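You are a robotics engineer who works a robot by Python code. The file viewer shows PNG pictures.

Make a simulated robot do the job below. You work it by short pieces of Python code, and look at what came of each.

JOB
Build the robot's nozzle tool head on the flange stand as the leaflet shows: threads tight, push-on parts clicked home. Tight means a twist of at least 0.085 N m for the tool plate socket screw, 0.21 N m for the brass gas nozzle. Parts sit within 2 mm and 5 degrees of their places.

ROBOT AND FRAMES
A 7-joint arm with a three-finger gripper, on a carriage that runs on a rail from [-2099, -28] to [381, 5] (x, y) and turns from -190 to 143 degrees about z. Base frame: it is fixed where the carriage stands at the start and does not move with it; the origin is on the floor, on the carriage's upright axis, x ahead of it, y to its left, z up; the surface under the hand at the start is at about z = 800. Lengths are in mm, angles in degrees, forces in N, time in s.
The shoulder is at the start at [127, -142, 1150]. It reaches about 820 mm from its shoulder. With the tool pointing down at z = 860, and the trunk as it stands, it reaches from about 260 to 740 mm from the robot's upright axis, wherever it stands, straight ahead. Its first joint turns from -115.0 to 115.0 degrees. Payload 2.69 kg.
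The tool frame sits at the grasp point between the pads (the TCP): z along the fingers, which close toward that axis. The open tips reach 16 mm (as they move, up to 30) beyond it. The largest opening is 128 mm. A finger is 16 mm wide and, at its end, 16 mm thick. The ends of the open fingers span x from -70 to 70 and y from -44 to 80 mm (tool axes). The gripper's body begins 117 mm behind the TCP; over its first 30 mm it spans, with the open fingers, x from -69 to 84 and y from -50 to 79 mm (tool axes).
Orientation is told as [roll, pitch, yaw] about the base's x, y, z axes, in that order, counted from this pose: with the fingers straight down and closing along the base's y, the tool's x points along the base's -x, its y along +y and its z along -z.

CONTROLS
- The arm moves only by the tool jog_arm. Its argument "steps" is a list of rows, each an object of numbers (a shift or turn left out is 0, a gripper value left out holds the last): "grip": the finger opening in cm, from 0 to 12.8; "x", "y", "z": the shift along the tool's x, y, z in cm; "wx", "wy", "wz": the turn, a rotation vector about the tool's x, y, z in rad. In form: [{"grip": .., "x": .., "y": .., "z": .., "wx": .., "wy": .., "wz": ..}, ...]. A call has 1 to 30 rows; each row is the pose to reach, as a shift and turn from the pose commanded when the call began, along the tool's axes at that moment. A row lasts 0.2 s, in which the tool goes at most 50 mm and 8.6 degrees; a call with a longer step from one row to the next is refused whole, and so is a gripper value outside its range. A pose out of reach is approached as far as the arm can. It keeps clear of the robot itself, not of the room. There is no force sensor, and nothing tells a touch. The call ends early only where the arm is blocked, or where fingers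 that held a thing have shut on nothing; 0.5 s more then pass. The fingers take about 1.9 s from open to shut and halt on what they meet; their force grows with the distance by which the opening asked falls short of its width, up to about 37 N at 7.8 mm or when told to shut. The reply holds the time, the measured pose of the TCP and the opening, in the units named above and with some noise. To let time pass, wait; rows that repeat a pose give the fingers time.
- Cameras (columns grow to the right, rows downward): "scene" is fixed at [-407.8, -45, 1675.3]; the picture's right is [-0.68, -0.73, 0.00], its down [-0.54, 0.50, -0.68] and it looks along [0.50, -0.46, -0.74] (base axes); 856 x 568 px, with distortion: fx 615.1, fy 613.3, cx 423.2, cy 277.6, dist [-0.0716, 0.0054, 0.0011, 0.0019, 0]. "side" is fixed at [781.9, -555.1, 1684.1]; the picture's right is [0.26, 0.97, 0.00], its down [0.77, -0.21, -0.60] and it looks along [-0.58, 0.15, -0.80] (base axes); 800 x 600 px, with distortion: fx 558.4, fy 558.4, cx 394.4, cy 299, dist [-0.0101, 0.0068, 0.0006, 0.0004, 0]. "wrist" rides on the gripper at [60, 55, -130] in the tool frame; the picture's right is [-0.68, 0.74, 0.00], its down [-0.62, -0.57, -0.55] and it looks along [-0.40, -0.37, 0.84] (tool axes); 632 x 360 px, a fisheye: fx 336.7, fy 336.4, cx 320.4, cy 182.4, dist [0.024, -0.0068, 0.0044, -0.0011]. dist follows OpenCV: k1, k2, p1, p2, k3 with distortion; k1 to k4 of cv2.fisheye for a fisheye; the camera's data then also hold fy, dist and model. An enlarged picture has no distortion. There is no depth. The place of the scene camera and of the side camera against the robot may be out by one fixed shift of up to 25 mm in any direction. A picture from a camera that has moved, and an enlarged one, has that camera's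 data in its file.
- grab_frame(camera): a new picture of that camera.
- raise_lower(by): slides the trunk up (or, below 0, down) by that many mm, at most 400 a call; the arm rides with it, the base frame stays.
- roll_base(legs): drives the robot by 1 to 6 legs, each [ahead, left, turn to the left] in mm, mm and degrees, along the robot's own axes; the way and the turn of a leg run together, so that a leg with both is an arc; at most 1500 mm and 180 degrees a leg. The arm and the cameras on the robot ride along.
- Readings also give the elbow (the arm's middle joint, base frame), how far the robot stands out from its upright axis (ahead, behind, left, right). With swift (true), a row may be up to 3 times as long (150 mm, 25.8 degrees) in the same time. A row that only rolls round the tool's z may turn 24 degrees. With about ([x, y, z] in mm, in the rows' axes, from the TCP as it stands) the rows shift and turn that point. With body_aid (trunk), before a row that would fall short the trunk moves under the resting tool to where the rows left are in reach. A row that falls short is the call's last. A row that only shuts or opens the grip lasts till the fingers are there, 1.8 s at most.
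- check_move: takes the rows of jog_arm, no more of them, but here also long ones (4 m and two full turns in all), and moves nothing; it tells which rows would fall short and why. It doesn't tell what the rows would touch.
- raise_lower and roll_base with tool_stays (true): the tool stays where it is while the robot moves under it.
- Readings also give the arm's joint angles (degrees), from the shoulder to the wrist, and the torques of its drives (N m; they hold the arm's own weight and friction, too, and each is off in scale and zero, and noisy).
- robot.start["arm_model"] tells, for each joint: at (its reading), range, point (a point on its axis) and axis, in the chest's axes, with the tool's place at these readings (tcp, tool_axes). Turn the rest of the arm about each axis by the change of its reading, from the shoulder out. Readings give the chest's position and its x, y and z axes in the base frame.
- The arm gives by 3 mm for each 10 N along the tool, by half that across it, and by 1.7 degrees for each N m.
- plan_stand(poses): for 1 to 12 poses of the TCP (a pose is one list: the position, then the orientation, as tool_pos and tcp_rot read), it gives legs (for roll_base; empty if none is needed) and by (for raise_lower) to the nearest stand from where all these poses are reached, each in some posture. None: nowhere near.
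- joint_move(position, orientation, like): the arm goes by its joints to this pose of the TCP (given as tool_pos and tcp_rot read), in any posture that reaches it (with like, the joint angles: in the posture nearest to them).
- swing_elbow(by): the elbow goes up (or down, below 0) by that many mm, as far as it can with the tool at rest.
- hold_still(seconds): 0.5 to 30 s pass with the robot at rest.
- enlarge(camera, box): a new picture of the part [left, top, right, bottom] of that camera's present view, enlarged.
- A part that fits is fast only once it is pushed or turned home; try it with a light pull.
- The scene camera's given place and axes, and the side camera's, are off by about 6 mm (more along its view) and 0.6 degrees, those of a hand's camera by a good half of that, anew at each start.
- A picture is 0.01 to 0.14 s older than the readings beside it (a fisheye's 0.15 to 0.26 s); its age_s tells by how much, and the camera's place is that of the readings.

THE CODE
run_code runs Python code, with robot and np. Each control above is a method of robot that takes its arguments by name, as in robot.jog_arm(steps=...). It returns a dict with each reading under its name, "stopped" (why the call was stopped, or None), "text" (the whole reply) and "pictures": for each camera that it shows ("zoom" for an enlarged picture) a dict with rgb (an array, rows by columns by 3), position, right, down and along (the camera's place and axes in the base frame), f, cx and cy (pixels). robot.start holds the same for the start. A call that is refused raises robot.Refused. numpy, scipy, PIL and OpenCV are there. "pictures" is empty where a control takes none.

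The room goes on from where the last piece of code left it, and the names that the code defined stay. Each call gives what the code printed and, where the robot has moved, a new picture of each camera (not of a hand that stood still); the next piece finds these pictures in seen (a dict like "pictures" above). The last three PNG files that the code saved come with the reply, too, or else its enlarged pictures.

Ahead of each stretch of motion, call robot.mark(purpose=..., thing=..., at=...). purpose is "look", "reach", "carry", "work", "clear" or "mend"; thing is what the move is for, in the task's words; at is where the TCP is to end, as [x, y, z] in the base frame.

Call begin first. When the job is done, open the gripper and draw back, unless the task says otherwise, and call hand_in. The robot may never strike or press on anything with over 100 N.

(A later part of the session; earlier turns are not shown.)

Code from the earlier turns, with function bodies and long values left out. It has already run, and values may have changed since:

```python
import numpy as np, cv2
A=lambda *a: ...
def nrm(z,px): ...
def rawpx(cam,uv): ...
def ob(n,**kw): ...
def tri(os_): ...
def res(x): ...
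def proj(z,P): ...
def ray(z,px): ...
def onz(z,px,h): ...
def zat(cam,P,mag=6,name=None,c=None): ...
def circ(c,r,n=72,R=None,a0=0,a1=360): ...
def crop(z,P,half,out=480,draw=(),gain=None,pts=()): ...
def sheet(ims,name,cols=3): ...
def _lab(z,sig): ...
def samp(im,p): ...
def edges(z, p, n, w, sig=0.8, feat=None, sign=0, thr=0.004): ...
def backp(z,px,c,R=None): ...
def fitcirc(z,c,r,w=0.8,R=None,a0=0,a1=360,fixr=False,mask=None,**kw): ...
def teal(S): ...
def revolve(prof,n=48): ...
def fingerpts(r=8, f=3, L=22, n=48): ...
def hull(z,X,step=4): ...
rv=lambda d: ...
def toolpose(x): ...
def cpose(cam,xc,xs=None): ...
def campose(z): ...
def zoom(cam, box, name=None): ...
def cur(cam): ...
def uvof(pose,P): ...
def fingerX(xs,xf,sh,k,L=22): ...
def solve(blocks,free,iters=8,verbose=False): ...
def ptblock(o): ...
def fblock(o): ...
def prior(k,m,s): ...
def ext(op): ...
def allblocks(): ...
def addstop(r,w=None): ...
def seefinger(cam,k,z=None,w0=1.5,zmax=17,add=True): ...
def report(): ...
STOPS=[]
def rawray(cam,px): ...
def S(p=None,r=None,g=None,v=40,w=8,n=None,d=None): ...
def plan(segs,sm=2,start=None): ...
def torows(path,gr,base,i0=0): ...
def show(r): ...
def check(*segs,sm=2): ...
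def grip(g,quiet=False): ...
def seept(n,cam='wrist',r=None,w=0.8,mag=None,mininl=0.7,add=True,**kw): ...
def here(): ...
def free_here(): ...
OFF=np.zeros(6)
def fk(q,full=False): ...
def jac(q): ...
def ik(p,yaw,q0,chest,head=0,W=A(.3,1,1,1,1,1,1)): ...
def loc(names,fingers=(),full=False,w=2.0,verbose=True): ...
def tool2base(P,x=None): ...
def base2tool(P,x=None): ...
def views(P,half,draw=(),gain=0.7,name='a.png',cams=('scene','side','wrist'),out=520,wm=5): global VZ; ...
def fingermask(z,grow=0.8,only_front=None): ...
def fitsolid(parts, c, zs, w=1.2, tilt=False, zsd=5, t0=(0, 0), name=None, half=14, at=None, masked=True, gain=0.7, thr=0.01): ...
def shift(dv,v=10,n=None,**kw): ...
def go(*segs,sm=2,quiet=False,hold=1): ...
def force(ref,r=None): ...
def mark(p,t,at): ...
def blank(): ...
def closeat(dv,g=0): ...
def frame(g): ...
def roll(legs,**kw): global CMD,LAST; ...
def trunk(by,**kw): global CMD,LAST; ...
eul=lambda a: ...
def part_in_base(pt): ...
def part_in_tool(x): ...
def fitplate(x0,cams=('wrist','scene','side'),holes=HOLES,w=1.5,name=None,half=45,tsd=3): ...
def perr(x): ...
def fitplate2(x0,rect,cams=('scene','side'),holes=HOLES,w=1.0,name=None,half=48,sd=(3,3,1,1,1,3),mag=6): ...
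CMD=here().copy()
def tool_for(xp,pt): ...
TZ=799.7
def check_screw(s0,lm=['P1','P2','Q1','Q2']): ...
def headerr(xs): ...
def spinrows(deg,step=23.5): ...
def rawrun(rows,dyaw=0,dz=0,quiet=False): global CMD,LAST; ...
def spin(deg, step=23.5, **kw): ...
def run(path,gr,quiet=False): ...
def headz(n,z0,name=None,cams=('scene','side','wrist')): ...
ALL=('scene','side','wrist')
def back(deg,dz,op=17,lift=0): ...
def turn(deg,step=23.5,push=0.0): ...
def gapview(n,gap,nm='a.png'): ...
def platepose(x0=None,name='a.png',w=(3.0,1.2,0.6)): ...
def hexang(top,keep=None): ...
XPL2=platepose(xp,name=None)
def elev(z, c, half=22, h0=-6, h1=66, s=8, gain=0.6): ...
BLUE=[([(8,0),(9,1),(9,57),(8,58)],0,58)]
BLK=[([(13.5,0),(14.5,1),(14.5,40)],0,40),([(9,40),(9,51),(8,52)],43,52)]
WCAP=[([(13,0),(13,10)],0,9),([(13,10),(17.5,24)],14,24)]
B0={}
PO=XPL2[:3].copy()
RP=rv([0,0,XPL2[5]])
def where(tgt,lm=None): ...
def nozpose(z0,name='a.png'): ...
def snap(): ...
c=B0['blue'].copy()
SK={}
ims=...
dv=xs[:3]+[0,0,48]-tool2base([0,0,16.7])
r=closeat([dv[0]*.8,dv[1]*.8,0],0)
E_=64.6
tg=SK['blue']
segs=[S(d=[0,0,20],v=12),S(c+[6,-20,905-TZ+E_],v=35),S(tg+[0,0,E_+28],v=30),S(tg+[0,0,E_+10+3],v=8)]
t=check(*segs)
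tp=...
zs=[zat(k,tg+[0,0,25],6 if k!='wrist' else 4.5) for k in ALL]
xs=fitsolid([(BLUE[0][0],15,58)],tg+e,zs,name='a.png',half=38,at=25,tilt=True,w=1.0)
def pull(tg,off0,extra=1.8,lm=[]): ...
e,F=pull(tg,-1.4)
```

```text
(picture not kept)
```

```python
go(S(d=[0,0,1.2],n=1),sm=1); e,F=where(tg,[])
assert e[2]<0.4
mark('clear','blue cylinder',tg+[0,0,105])
grip(32)
c=B0['blk'].copy(); c[2]=TZ; E_=47.0; OFF[:3]=[-0.3,-0.3,-1.8]
mark('reach','black cylinder',c+[0,0,E_])
segs=[S(d=[0,0,40],v=18),S(tg+[-60,-8,108],v=35,g=46),S(c+[12,2,130],3,v=42),S(c+[0,0,98],5,v=22),S(c+[0,0,E_],v=15)]
t=check(*segs)
if 'every row' in t:
    go(*segs,hold=2); loc([],fingers=ALL)
    zs=[z for z in [zat(k,c+[0,0,26],6 if k!='wrist' else 4.5) for k in ALL] if z is not None]
    xs=fitsolid(BLK,c,zs,name='a.png',half=36,at=26); print(xs[:3]-c, base2tool(xs[:3]+[0,0,30]))
    x_=fitsolid([(BLUE[0][0],15,58)],tg,[zat('side',tg+[0,0,30])],name='b.png',half=38,at=25,zsd=.1); print('blue',x_[:3]-tg)
```

```text
t 274.5 pos [25.8, -459.8, 943.8] [0.3, -0.2, -25.3] cmd [  26.59 -460.06  948.18    0.      0.    -25.  ] open 17.6 
   q [-5.3, 63.1, 24.9, 100.0, -17.2, 64.8, -80.3] tq [0.8, 0.25, -13.94, -7.44, -0.1, -0.09, -0.12] chest 1082.6 
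loc [  25.92 -460.32  943.84    0.35   -0.15  -25.28] -cmd [-0.67 -0.26 -4.34  0.35 -0.15 -0.28] sd [0.08 0.07 0.16] [] [] fi [16.26 28.73]
part - place [0.03 0.27 0.1 ] F [ 0.39  0.73 -5.4 ]
t 275.3 pos [27.1, -460.6, 947.6] [0.3, -0.2, -25.3] cmd [  26.59 -460.06  948.18    0.      0.    -25.  ] open 31.5 
   q [-5.1, 62.8, 24.8, 99.7, -17.4, 65.4, -80.4] tq [0.28, -0.09, -11.52, -5.83, -0.06, 0.05, -0.06] chest 1082.6 
16 rows: every row is in reach
t 279.0 pos [-238.0, -501.5, 845.3] [0.0, -0.1, 4.9] cmd [-237.69 -499.81  848.5     0.      0.      5.  ] open 45.6 
   q [20.5, 70.2, 42.2, 95.2, -12.9, 49.6, -138.6] tq [-0.27, 0.26, -14.31, -4.96, -0.05, -0.1, -0.05] chest 1082.7 
loc [-237.43 -499.93  844.59   -0.03   -0.08    4.91] -cmd [ 0.27 -0.12 -3.91 -0.03 -0.08 -0.09] sd [0.06 0.07 0.18] [] [] fi [30.8  30.16]
[ 0.19 -0.12 -0.02] [ 0.42 -0.26 14.91]
blue [-0.08  0.32 -0.05]
at 279 s; pictures: scene, wrist, side, a.png, b.png
```

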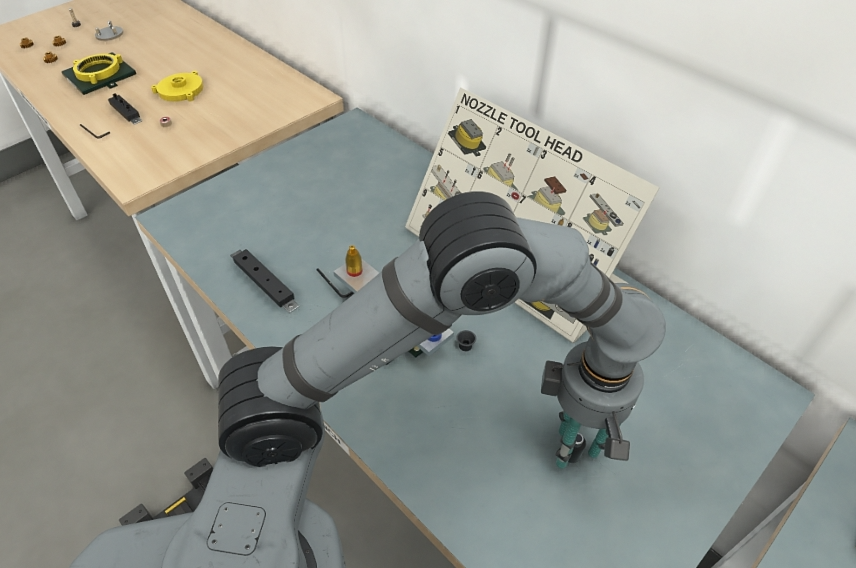

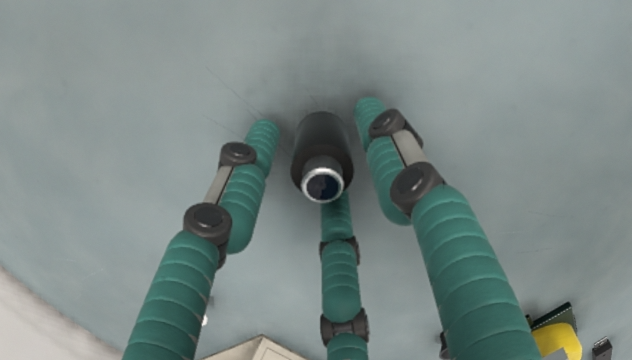

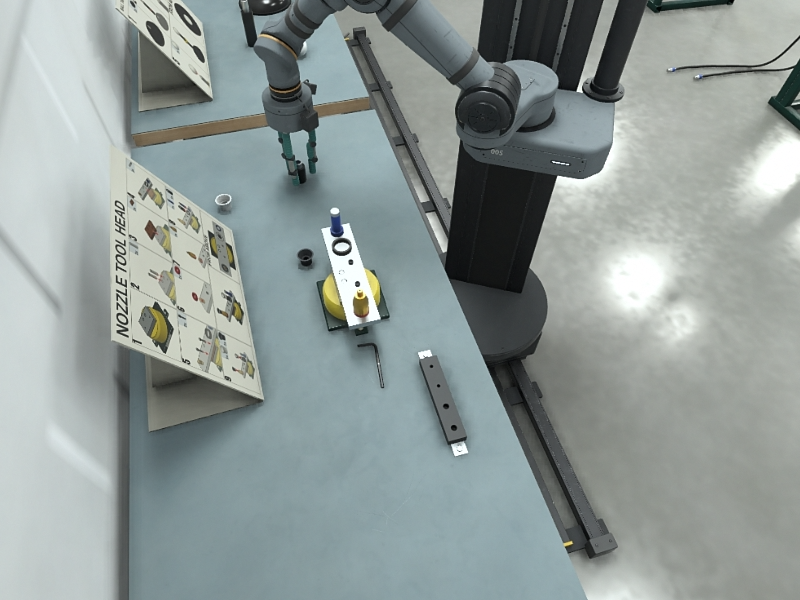

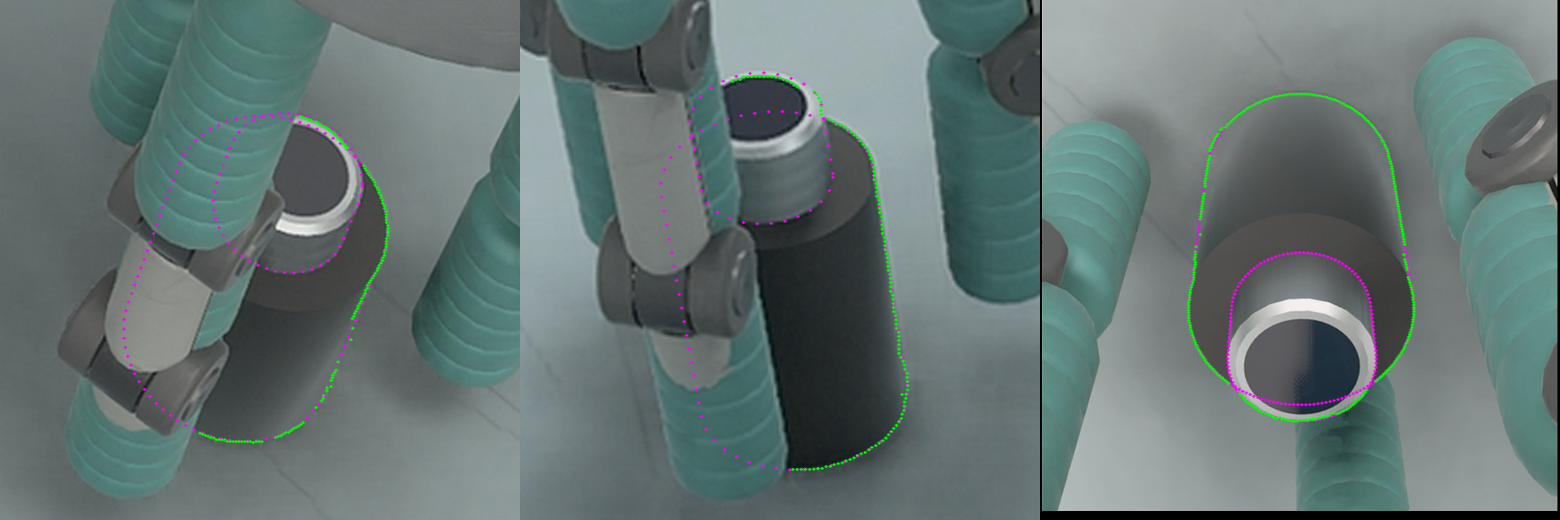

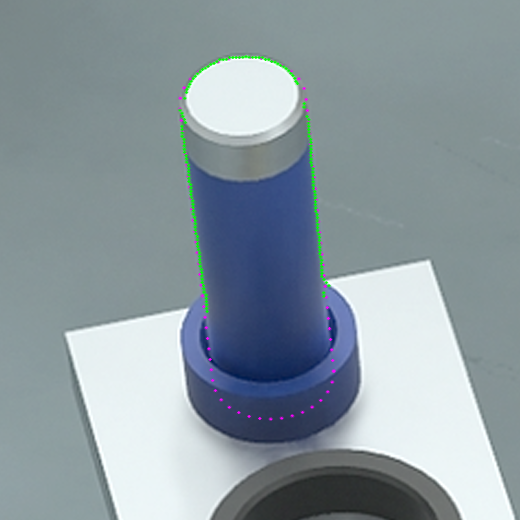

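```python
dv=xs[:3]+[0,0,30]-tool2base([0,0,15]); r=closeat([dv[0]*.8,dv[1]*.8,1.5],0); assert 26<r['opening']<31
E_=46.4; tg=SK['blk']; OFF[:3]=[-0.4,-0.4,-1.5]
mark('carry','black cylinder',tg+[0,0,E_])
segs=[S(d=[0,0,20],v=12),S(c+[50,6,150],v=38),S([-50,-476,960+E_],12,v=42),S([tg[0],tg[1],960+E_],15,v=32),S([tg[0],tg[1],950+E_],n=1),S(tg+[0,0,E_+26],v=18),S(tg+[0,0,E_+10+3.5],v=9)]
t=check(*segs)
if 'every row' in t:
    go(*segs,hold=2); loc([],fingers=ALL)
    e=tool2base([0,0,E_]); zs=[zat(k,e+[0,0,22],6 if k!='wrist' else 4.5) for k in ALL]
    xs=fitsolid(BLK,e,zs,name='a.png',half=38,at=20,tilt=True,w=1.2); tp=base2tool(xs[:3]); print(xs[:3]-tg,xs[3:],tp); ref=len(STOPS)-1
```

```text
t 280.1 pos [-237.0, -499.8, 846.1] [0.0, -0.1, 4.9] cmd [-238.01 -500.05  850.      0.      0.      5.  ] open 28.4 
   q [20.5, 70.1, 41.9, 95.3, -12.9, 49.8, -138.7] tq [0.04, 0.13, -14.24, -5.35, -0.06, -0.02, -0.05] chest 1082.7 
19 rows: every row is in reach
t 284.4 pos [70.2, -459.2, 940.3] [-0.1, -0.3, 14.9] cmd [  70.42 -459.    941.97    0.      0.     15.  ] open 28.4 
   q [-6.2, 57.3, 26.0, 99.2, -17.0, 64.1, -113.6] tq [0.43, -0.19, -12.4, -6.09, -0.06, 0.08, -0.11] chest 1082.6 
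loc [  69.8  -459.26  940.23   -0.08   -0.31   14.94] -cmd [-0.62 -0.26 -1.74 -0.08 -0.31 -0.06] sd [0.08 0.06 0.15] [] [] fi [21.65 29.63]
[ 0.14 -0.06 13.  ] [ 0.01 -0.28] [-0.04 -0.22 46.66]
at 284 s; pictures: scene, wrist, side, a.png
```

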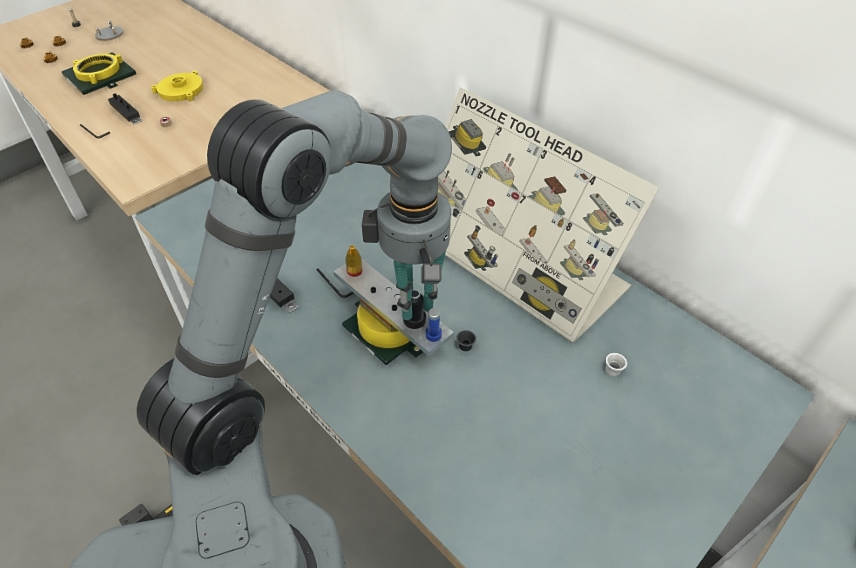

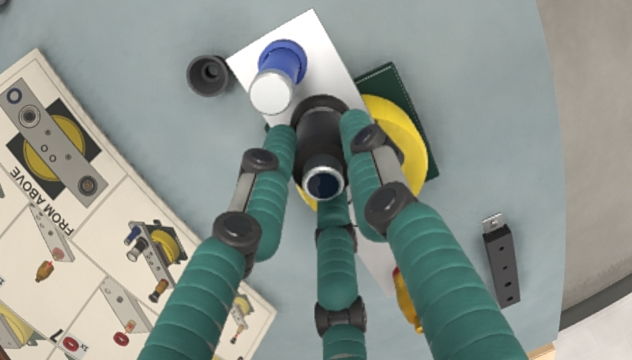

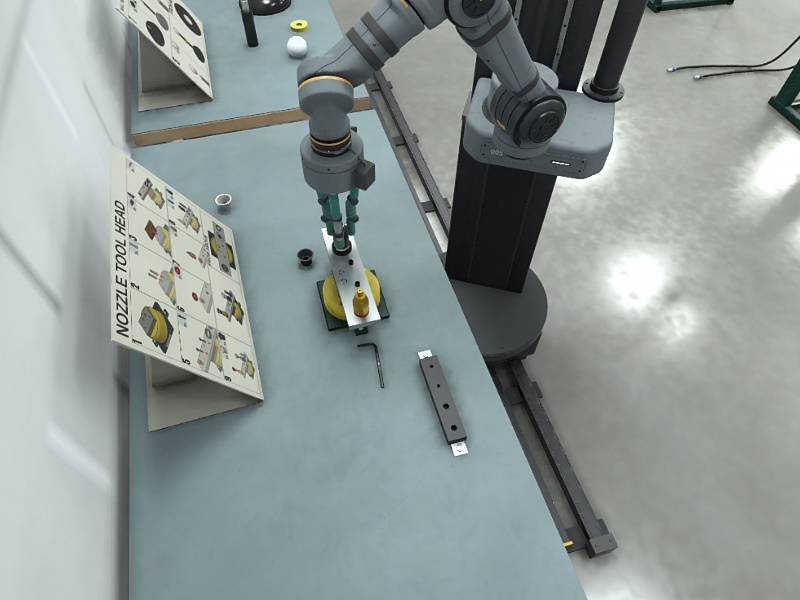

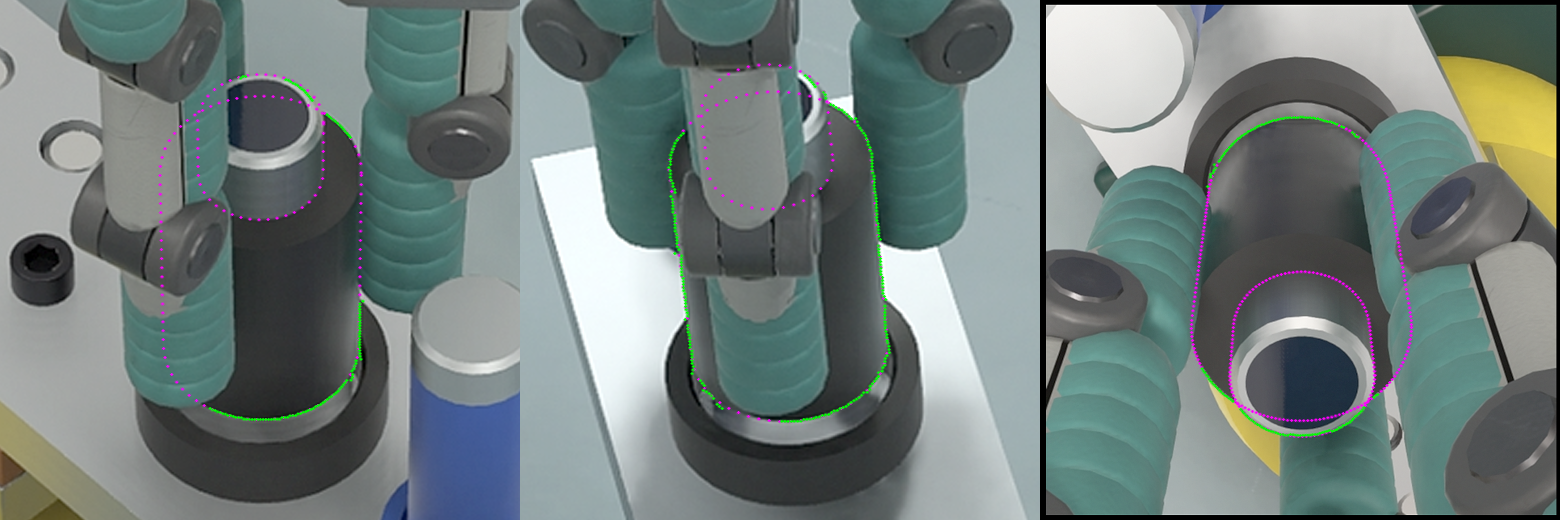

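```python
e=xs[:3]-tg
go(S(d=[-e[0],-e[1],-7,0,0.15],n=3),sm=1)
e,F=where(tg,[])
if e[2]<8:
    mark('work','black cylinder',tg+[0,0,tp[2]])
    go(S(d=[-e[0]*.6,-e[1]*.6,-e[2]-5],n=5),sm=1); e,F=where(tg,[])
    if e[2]<0.4:
        e,F=pull(tg,-1.75,2.2)
zs=[zat(k,tg+[0,0,28],6 if k!='wrist' else 4.5) for k in ALL]
xs=fitsolid([(BLK[0][0],15,40),BLK[1]],tg+e,zs,name='a.png',half=38,at=25,w=1.0); print(xs[:3]-tg,xs[3:])
```

```text
t 285.5 pos [68.7, -459.4, 933.3] [-0.1, -0.3, 14.9] cmd [  70.27 -458.94  934.97    0.      0.15   15.  ] open 28.4 
   q [-6.5, 57.7, 26.8, 99.7, -16.6, 62.6, -113.2] tq [-0.05, 0.34, -12.39, -5.74, 0.01, -0.1, -0.03] chest 1082.6 
loc [  69.8  -459.44  933.69   -0.11   -0.26   14.95] -cmd [-0.47 -0.5  -1.27 -0.11 -0.41 -0.05] sd [0.08 0.06 0.15] [] [] fi [21.66 29.62]
part - place [ 0.11 -0.27  6.46] F [-0.32  0.58  1.08]
t 287.0 pos [70.0, -458.8, 928.2] [-0.2, -0.1, 14.8] cmd [  70.21 -458.78  923.5     0.      0.15   15.  ] open 28.4 
   q [-6.7, 57.8, 27.6, 100.0, -16.3, 61.1, -112.5] tq [0.51, -0.01, -7.37, -3.14, -0.28, -0.32, -0.08] chest 1083.1 
loc [  69.79 -459.07  927.52   -0.2    -0.16   14.93] -cmd [-0.41 -0.29  4.01 -0.2  -0.31 -0.07] sd [0.09 0.06 0.16] [] [] fi [21.62 29.64]
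part - place [0.04 0.01 0.29] F [ 0.55  1.43 14.91]
t 287.9 pos [70.0, -458.9, 928.2] [-0.1, -0.1, 14.8] cmd [  70.21 -458.78  931.47    0.      0.15   15.  ] open 28.4 
   q [-6.7, 57.8, 27.3, 100.3, -16.3, 61.2, -112.6] tq [0.18, -0.3, -14.53, -6.91, -0.08, 0.1, -0.08] chest 1083.7 
loc [  69.79 -459.1   927.52   -0.11   -0.15   14.93] -cmd [-0.42 -0.32 -3.95 -0.11 -0.3  -0.07] sd [0.09 0.06 0.16] [] [] fi [21.64 29.59]
part - place [0.01 0.05 0.29] F [ 0.02 -0.21 -5.39]
[-0.    0.01  0.13] [-0.  0.]
at 288 s; pictures: scene, wrist, side, a.png
```

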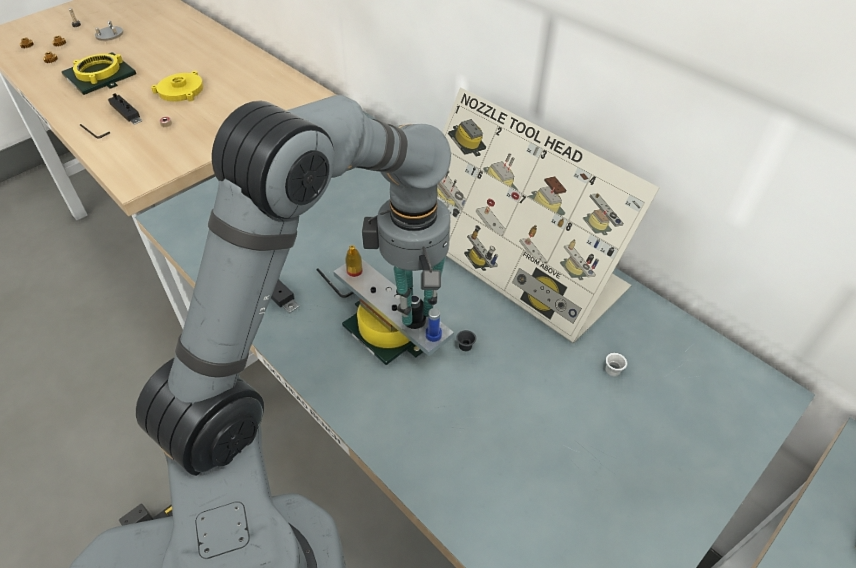

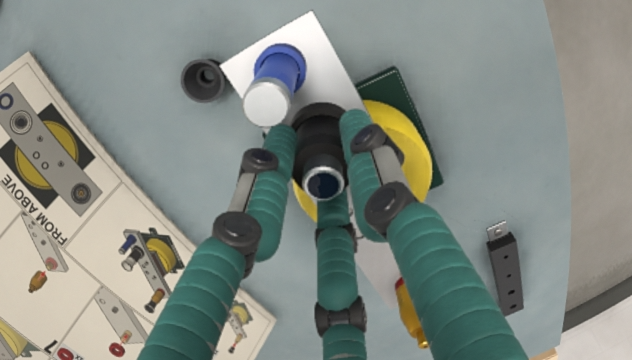

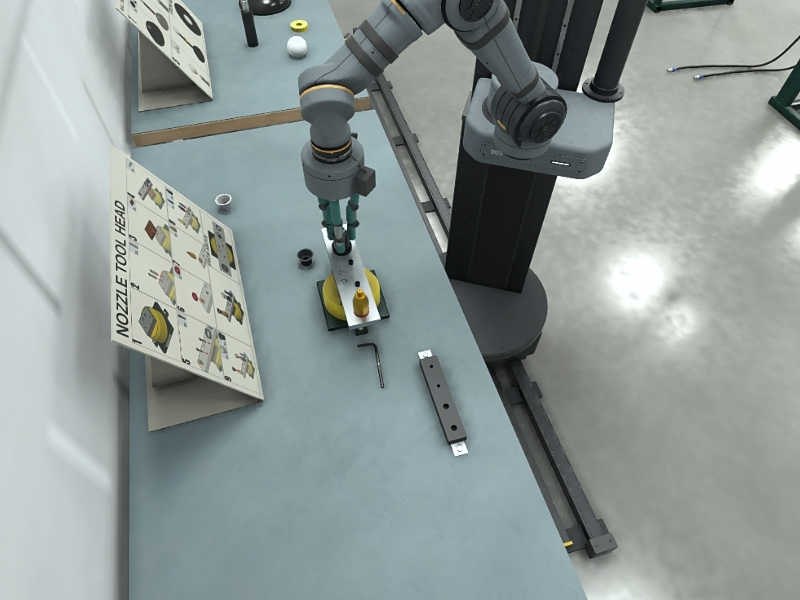

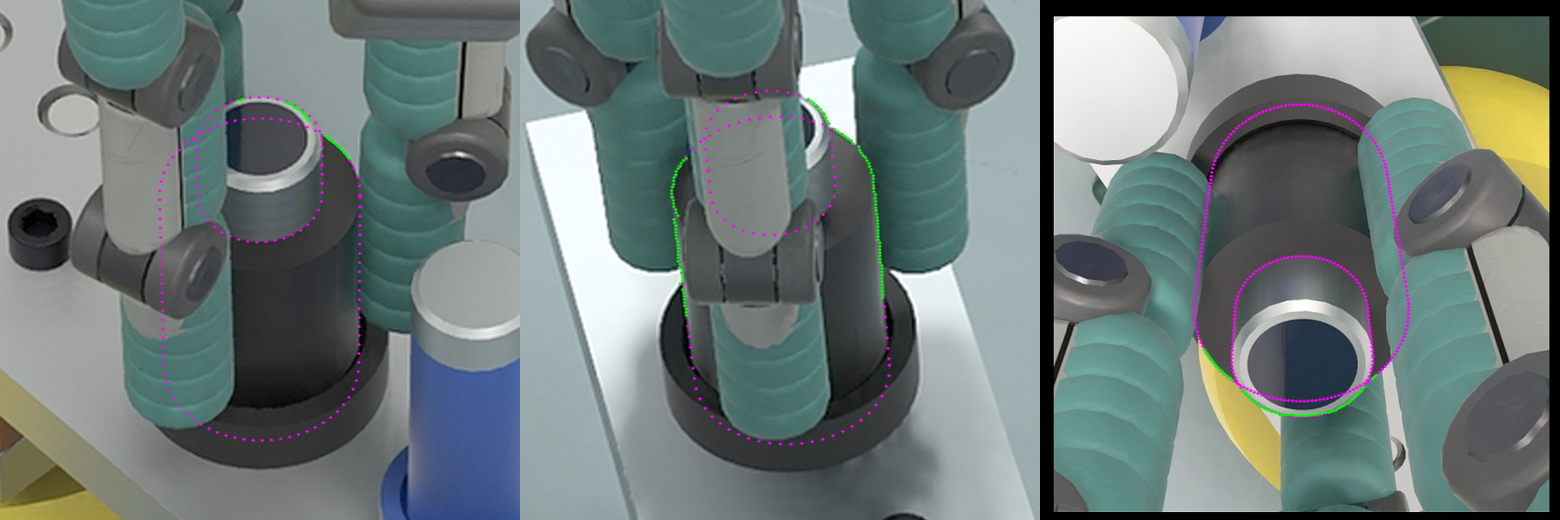

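```python
BK=np.r_[xs[:2],PO[2]]
mark('clear','black cylinder',tg+[0,0,110])
grip(40)
c=B0['wcap'].copy(); c[2]=TZ; E_=39.0; OFF[:3]=[0.2,-0.2,-3.0]
mark('reach','white cap',c+[0,0,E_])
segs=[S(d=[0,0,62],v=20),S(tg+[-50,-40,118],v=32,g=50),S(c+[10,14,135],v=42),S(c+[0,0,85],v=25),S(c+[0,0,E_],v=14)]
t=check(*segs)
if 'every row' in t:
    go(*segs,hold=2); loc([],fingers=ALL)
    zs=[z for z in [zat(k,c+[0,0,14],6 if k!='wrist' else 4.5) for k in ALL] if z is not None]
    xs=fitsolid(WCAP,c,zs,name='a.png',half=30,at=14); print(xs[:3]-c, base2tool(xs[:3]+[0,0,24]))
```

```text
t 288.9 pos [69.6, -458.8, 930.3] [-0.1, -0.1, 14.8] cmd [  70.21 -458.78  931.47    0.      0.15   15.  ] open 40.0 
   q [-6.6, 57.7, 27.2, 100.1, -16.4, 61.6, -112.6] tq [0.02, 0.15, -11.96, -5.58, -0.04, -0.03, -0.08] chest 1084.0 
19 rows: every row is in reach
t 293.2 pos [-190.3, -676.0, 840.0] [-0.2, 0.0, 14.8] cmd [-189.97 -676.16  841.7     0.      0.15   15.  ] open 50.3 
   q [42.1, 30.0, 65.2, 46.3, -22.9, 80.8, -140.1] tq [-0.23, 0.41, -17.78, -6.07, -0.06, -0.05, -0.07] chest 1082.5 
loc [-189.7  -676.28  838.88   -0.2    -0.02   14.93] -cmd [ 0.27 -0.12 -2.82 -0.2  -0.17 -0.07] sd [0.06 0.07 0.15] [] [] fi [33.18 30.1 ]
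[ 0.01 -0.01  0.16] [ 0.08 -0.02 15.02]
at 293 s; pictures: scene, wrist, side, a.png
```

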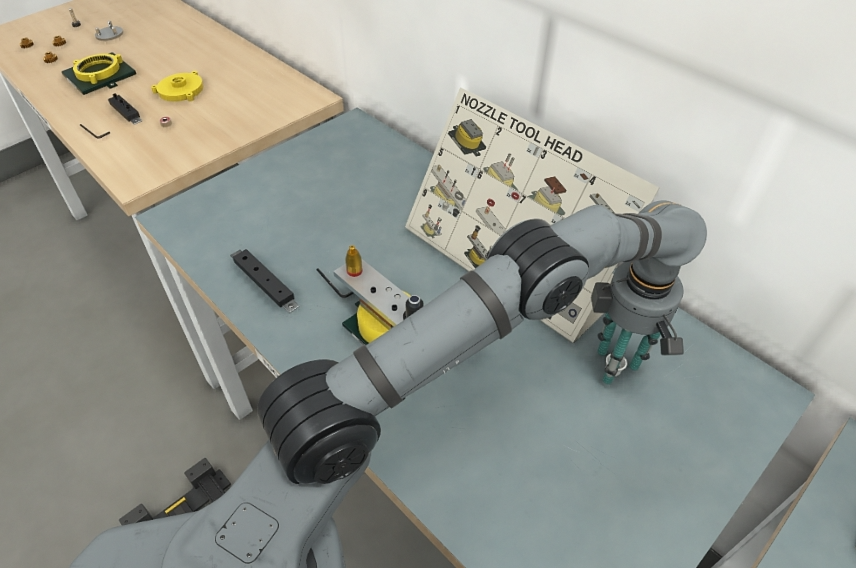

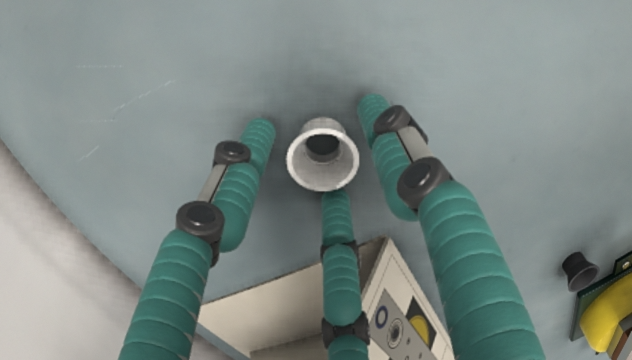

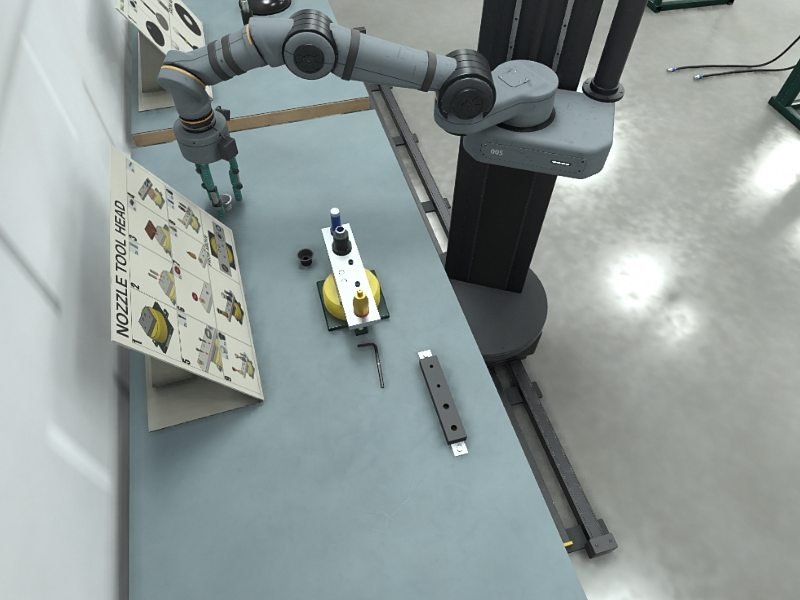

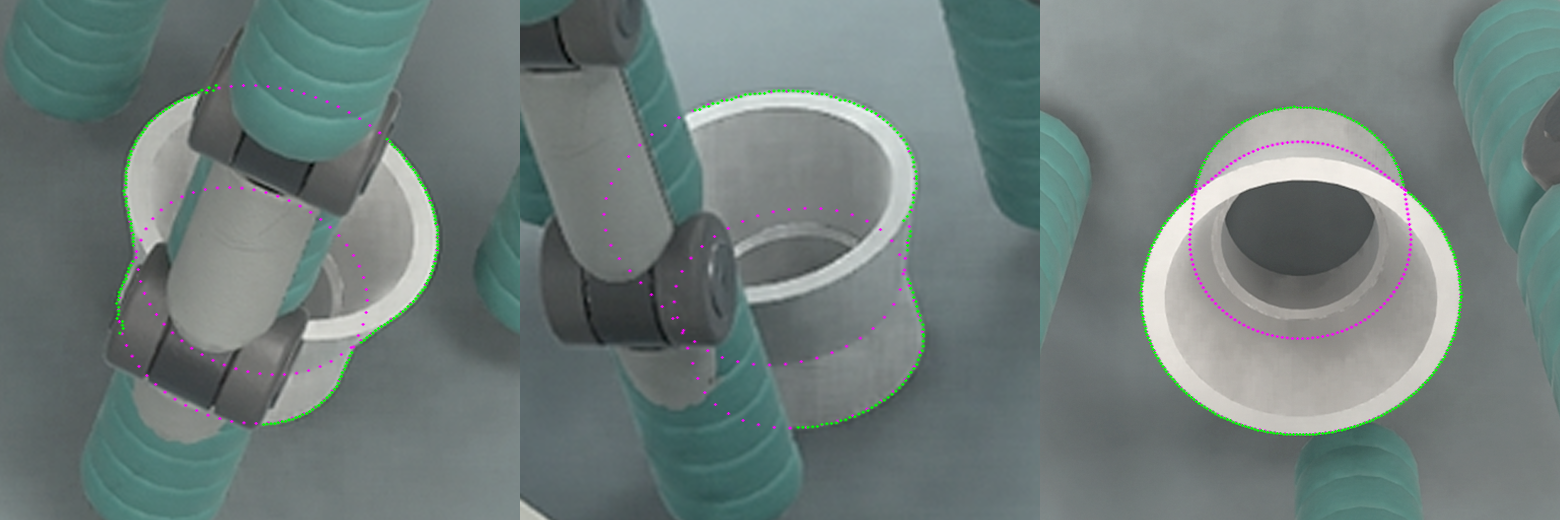

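```python
r=grip(28); assert 30<r['opening']<37
E_=39.05; tg=BK+[0,0,40]
mark('carry','white cap',tg+[0,0,E_])
zs=[zat('wrist',c+[0,0,14],4.5)]; x_=fitsolid(WCAP,c,zs,tilt=True); print(x_[:3]-c,x_[3:]); assert np.abs(x_[3:]).max()<4
OFF[:3]=[-0.4,-0.3,-1.6]
segs=[S(d=[0,0,20],v=12),S(c+[14,30,140],v=35),S(tg+[-45,-55,E_+38],v=42),S(tg+[0,0,E_+36],v=28),S(tg+[0,0,E_+34],n=.7),S(tg+[0,0,E_+12+3.5],v=9)]
t=check(*segs)
if 'every row' in t:
    go(*segs,hold=2); loc([],fingers=ALL)
    e=tool2base([0,0,E_]); zs=[zat(k,e+[0,0,8],6 if k!='wrist' else 4.5) for k in ALL]
    xs=fitsolid(WCAP,e,zs,name='a.png',half=32,at=6,tilt=True,w=1.2); tp=base2tool(xs[:3]); print(xs[:3]-tg,xs[3:],tp); ref=len(STOPS)-1
```

```text
t 294.4 pos [-190.3, -676.0, 840.1] [-0.2, 0.0, 14.8] cmd [-189.97 -676.16  841.7     0.      0.15   15.  ] open 34.1 
   q [42.1, 30.0, 65.2, 46.3, -22.9, 80.8, -140.1] tq [0.11, -0.01, -17.45, -6.32, -0.05, -0.02, -0.07] chest 1082.5 
[-0.2   0.4   0.58] [0.1  0.05]
18 rows: every row is in reach
t 298.5 pos [69.7, -457.4, 974.3] [0.1, -0.2, 15.0] cmd [  70.41 -459.09  976.72    0.      0.15   15.  ] open 34.1 
   q [-5.0, 55.6, 23.0, 95.3, -20.2, 72.8, -115.8] tq [0.24, -0.1, -12.02, -6.21, -0.02, 0.09, -0.15] chest 1085.1 
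loc [  70.12 -459.35  975.2     0.07   -0.09   14.97] -cmd [-0.3  -0.27 -1.52  0.07 -0.24 -0.03] sd [0.07 0.06 0.16] [] [] fi [24.45 29.77]
[ 0.09  0.15 15.57] [0.32 0.1 ] [ 0.04  0.08 39.07]
at 299 s; pictures: scene, wrist, side, a.png
```

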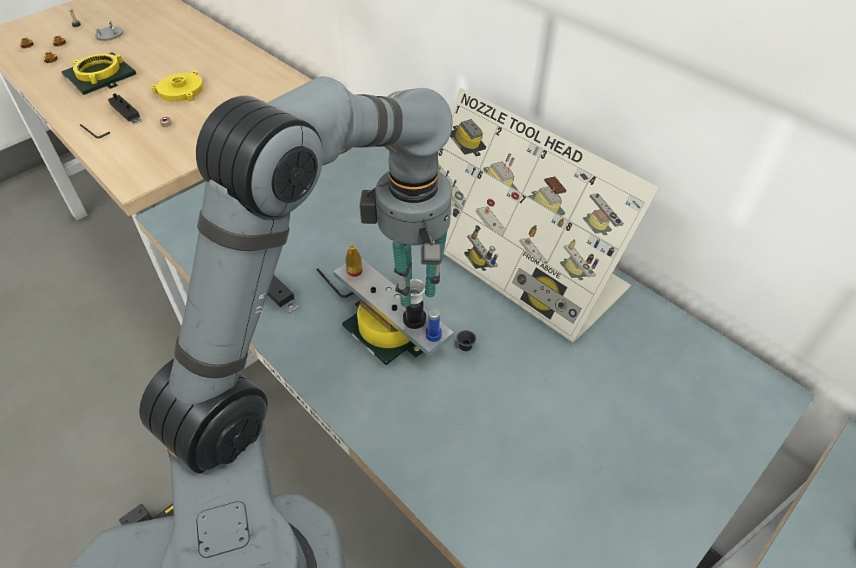

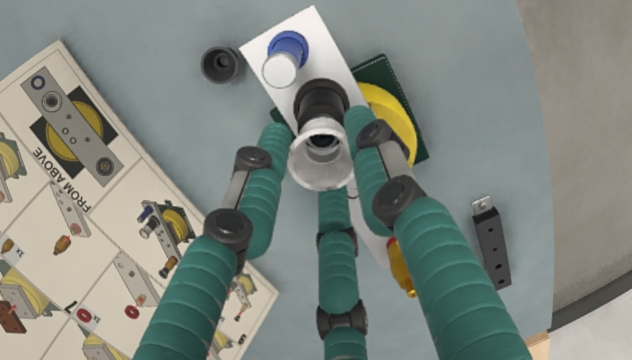

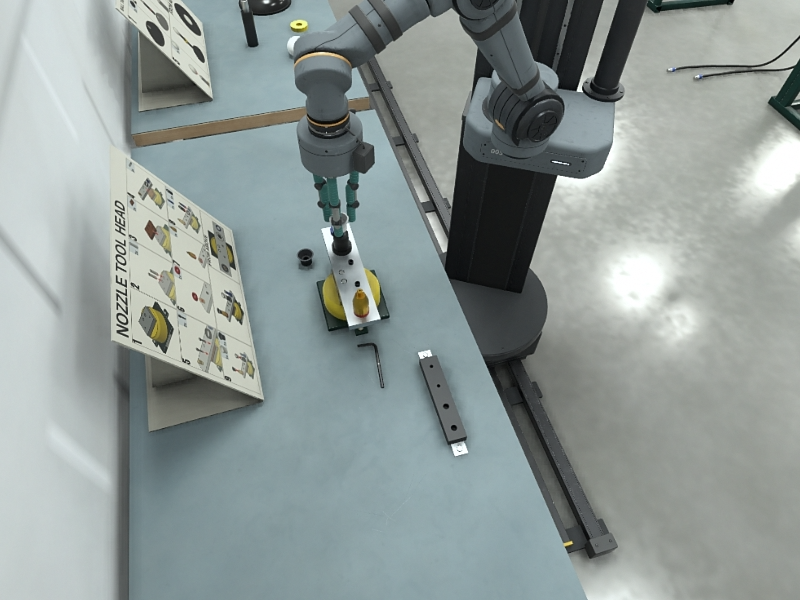

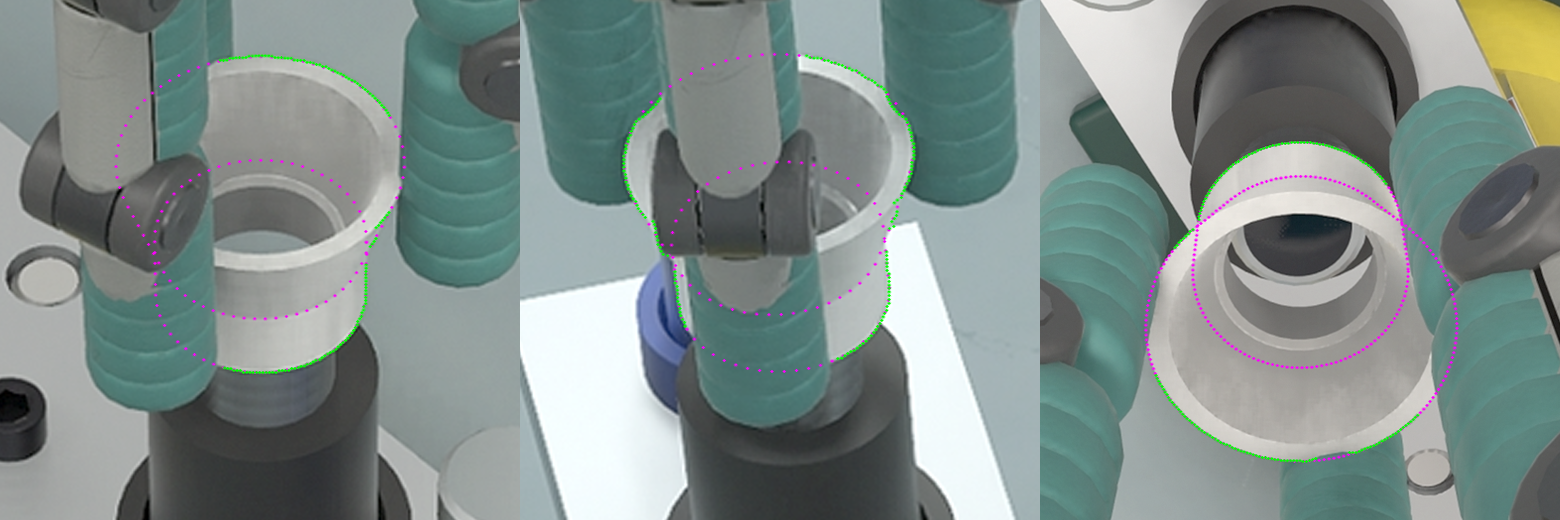

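```python
def capfit(pr,e,name='a.png'):
    zs=[zat(k,tg+[0,0,10],6 if k!='wrist' else 4.5) for k in ALL]
    xs=fitsolid(pr,tg+e,zs,name=name,half=32,at=8,tilt=True,w=0.8); print('cap',xs[:3]-tg,xs[3:]); return xs[:3]-tg
e=xs[:3]-tg
go(S(d=[-e[0],-e[1],-8,-0.15,0],n=3),sm=1)
e,F=where(tg,[])
if e[2]<9.5:
    mark('work','white cap',tg+[0,0,tp[2]])
    go(S(d=[-e[0]*.6,-e[1]*.6,-e[2]-4.5],n=5),sm=1); e,F=where(tg,[]); ec=capfit(WCAP,e)
    if ec[2]<0.5:
        e,F=pull(tg,-1.55,2.0)
ec=capfit(WCAP,e)
```

```text
t 299.7 pos [70.6, -459.5, 967.6] [0.0, -0.2, 15.0] cmd [  70.32 -459.24  968.72   -0.15    0.15   15.  ] open 34.1 
   q [-5.4, 56.1, 23.8, 96.2, -19.4, 70.6, -115.2] tq [-0.13, 0.42, -11.72, -5.81, -0.01, -0.08, -0.05] chest 1085.1 
loc [  70.11 -459.61  966.83    0.04   -0.11   14.99] -cmd [-0.21 -0.37 -1.88  0.19 -0.26 -0.01] sd [0.07 0.06 0.16] [] [] fi [24.46 29.88]
part - place [ 0.1  -0.12  7.2 ] F [-0.09  0.56  1.6 ]
t 301.2 pos [69.0, -459.4, 960.5] [-0.5, -0.1, 15.1] cmd [  70.26 -459.17  957.02   -0.15    0.15   15.  ] open 34.1 
   q [-6.0, 56.9, 24.3, 97.2, -18.6, 68.2, -114.7] tq [0.34, -0.28, -8.0, -3.9, -0.13, -0.09, -0.02] chest 1084.7 
loc [  69.97 -459.28  960.09   -0.41   -0.07   15.12] -cmd [-0.29 -0.11  3.07 -0.26 -0.22  0.12] sd [0.08 0.06 0.16] [] [] fi [24.44 29.86]
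part - place [ 0.01 -0.09  0.45] F [ 0.18  0.75 11.32]
cap [0.01 0.05 0.54] [0.11 0.18]
cap [0.02 0.03 0.54] [0.02 0.14]
at 301 s; pictures: scene, wrist, side, a.png
```

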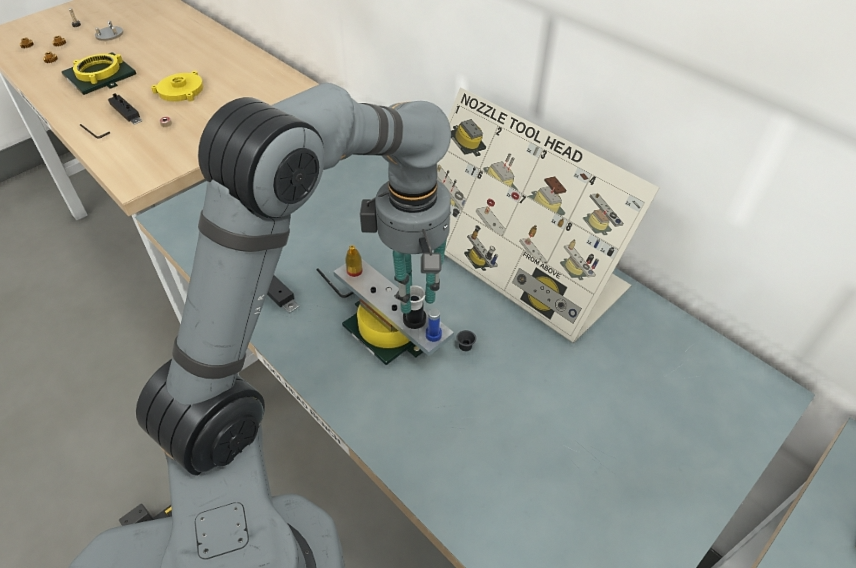

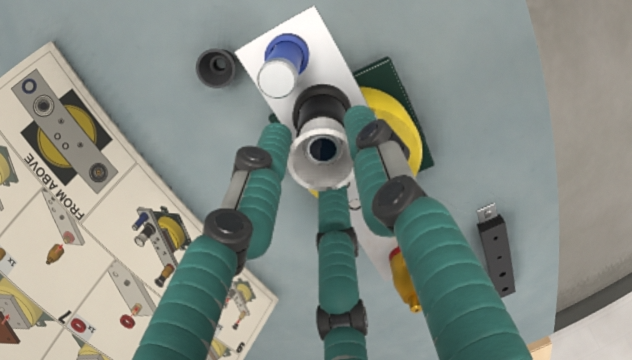

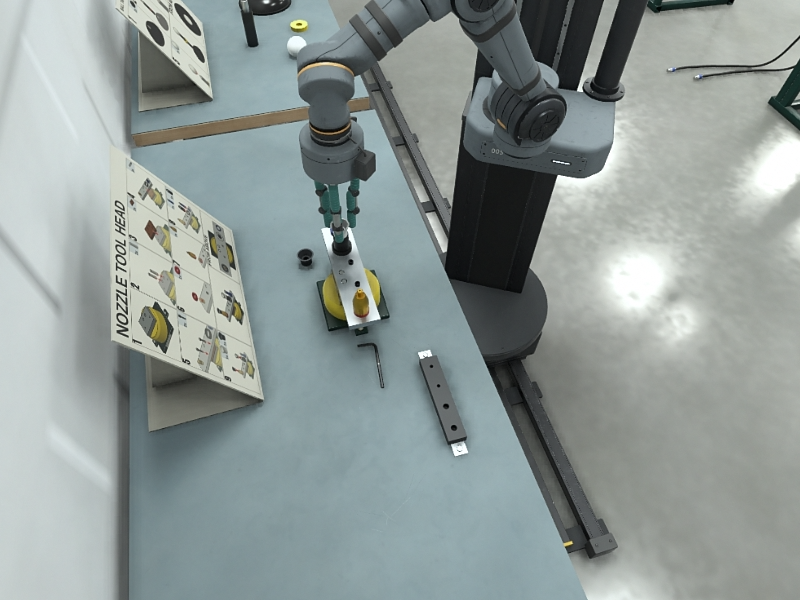

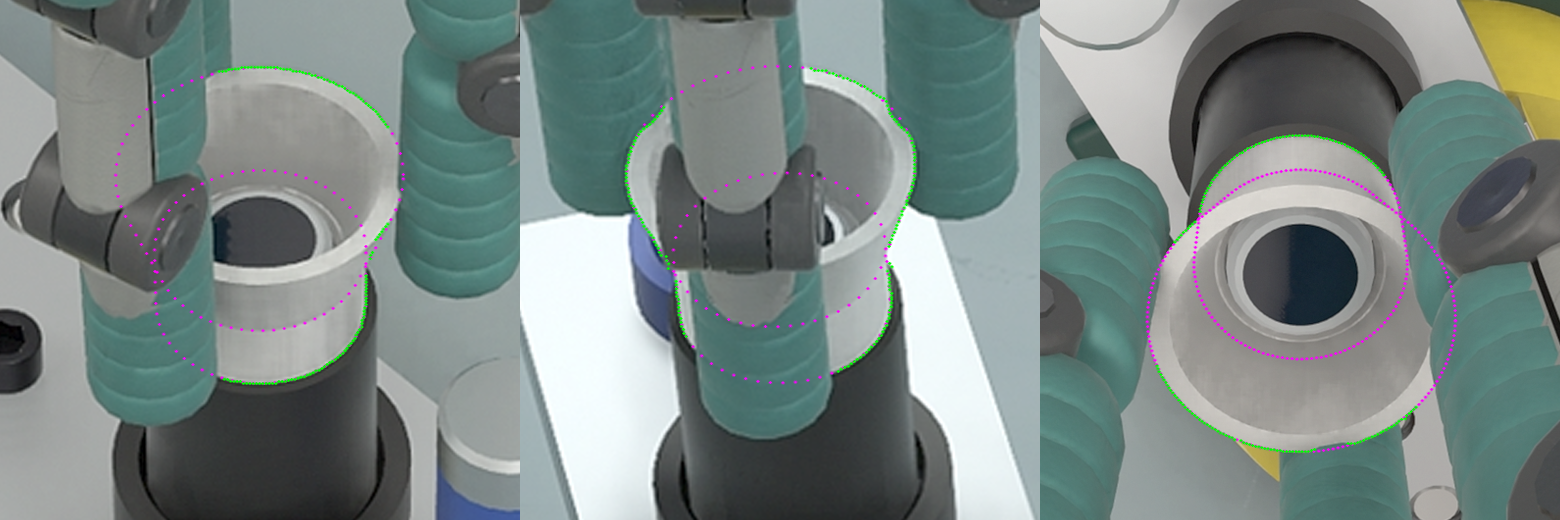

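```python
go(S(d=[0,0,-1.8],n=2),sm=1); e,F=where(tg,[]); ec=capfit(WCAP,e,None)
e,F=pull(tg,-1.55,2.0); ec=capfit(WCAP,e)
```

```text
t 302.1 pos [69.3, -458.2, 959.3] [-0.5, -0.1, 15.1] cmd [  70.26 -459.17  955.22   -0.15    0.15   15.  ] open 33.5 
   q [-6.1, 56.9, 24.4, 97.3, -18.5, 67.9, -114.6] tq [0.17, 0.35, -7.22, -3.36, -0.06, -0.33, 0.01] chest 1084.6 
loc [  69.99 -459.31  959.38   -0.49   -0.06   15.18] -cmd [-0.27 -0.14  4.17 -0.34 -0.21  0.18] sd [0.07 0.06 0.16] [] [] fi [24.29 29.86]
part - place [ 0.04 -0.17 -0.25] F [-0.09  1.7  14.32]
cap [0.01 0.01 0.52] [0.1 0.1]
t 303.0 pos [69.7, -459.4, 961.0] [-0.1, -0.1, 14.9] cmd [  70.26 -459.17  962.93   -0.15    0.15   15.  ] open 33.3 
   q [-5.8, 56.5, 24.1, 97.1, -18.9, 68.9, -114.7] tq [0.43, -0.08, -11.76, -6.18, 0.04, 0.02, -0.15] chest 1084.5 
loc [  70.08 -459.28  960.89   -0.11   -0.09   15.01] -cmd [-0.18 -0.11 -2.04  0.04 -0.24  0.01] sd [0.07 0.06 0.16] [] [] fi [24.18 29.86]
part - place [0.08 0.11 1.26] F [-0.21  0.36  0.82]
cap [0.08 0.28 2.41] [0.54 0.21]
at 303 s; pictures: scene, wrist, side, a.png
```

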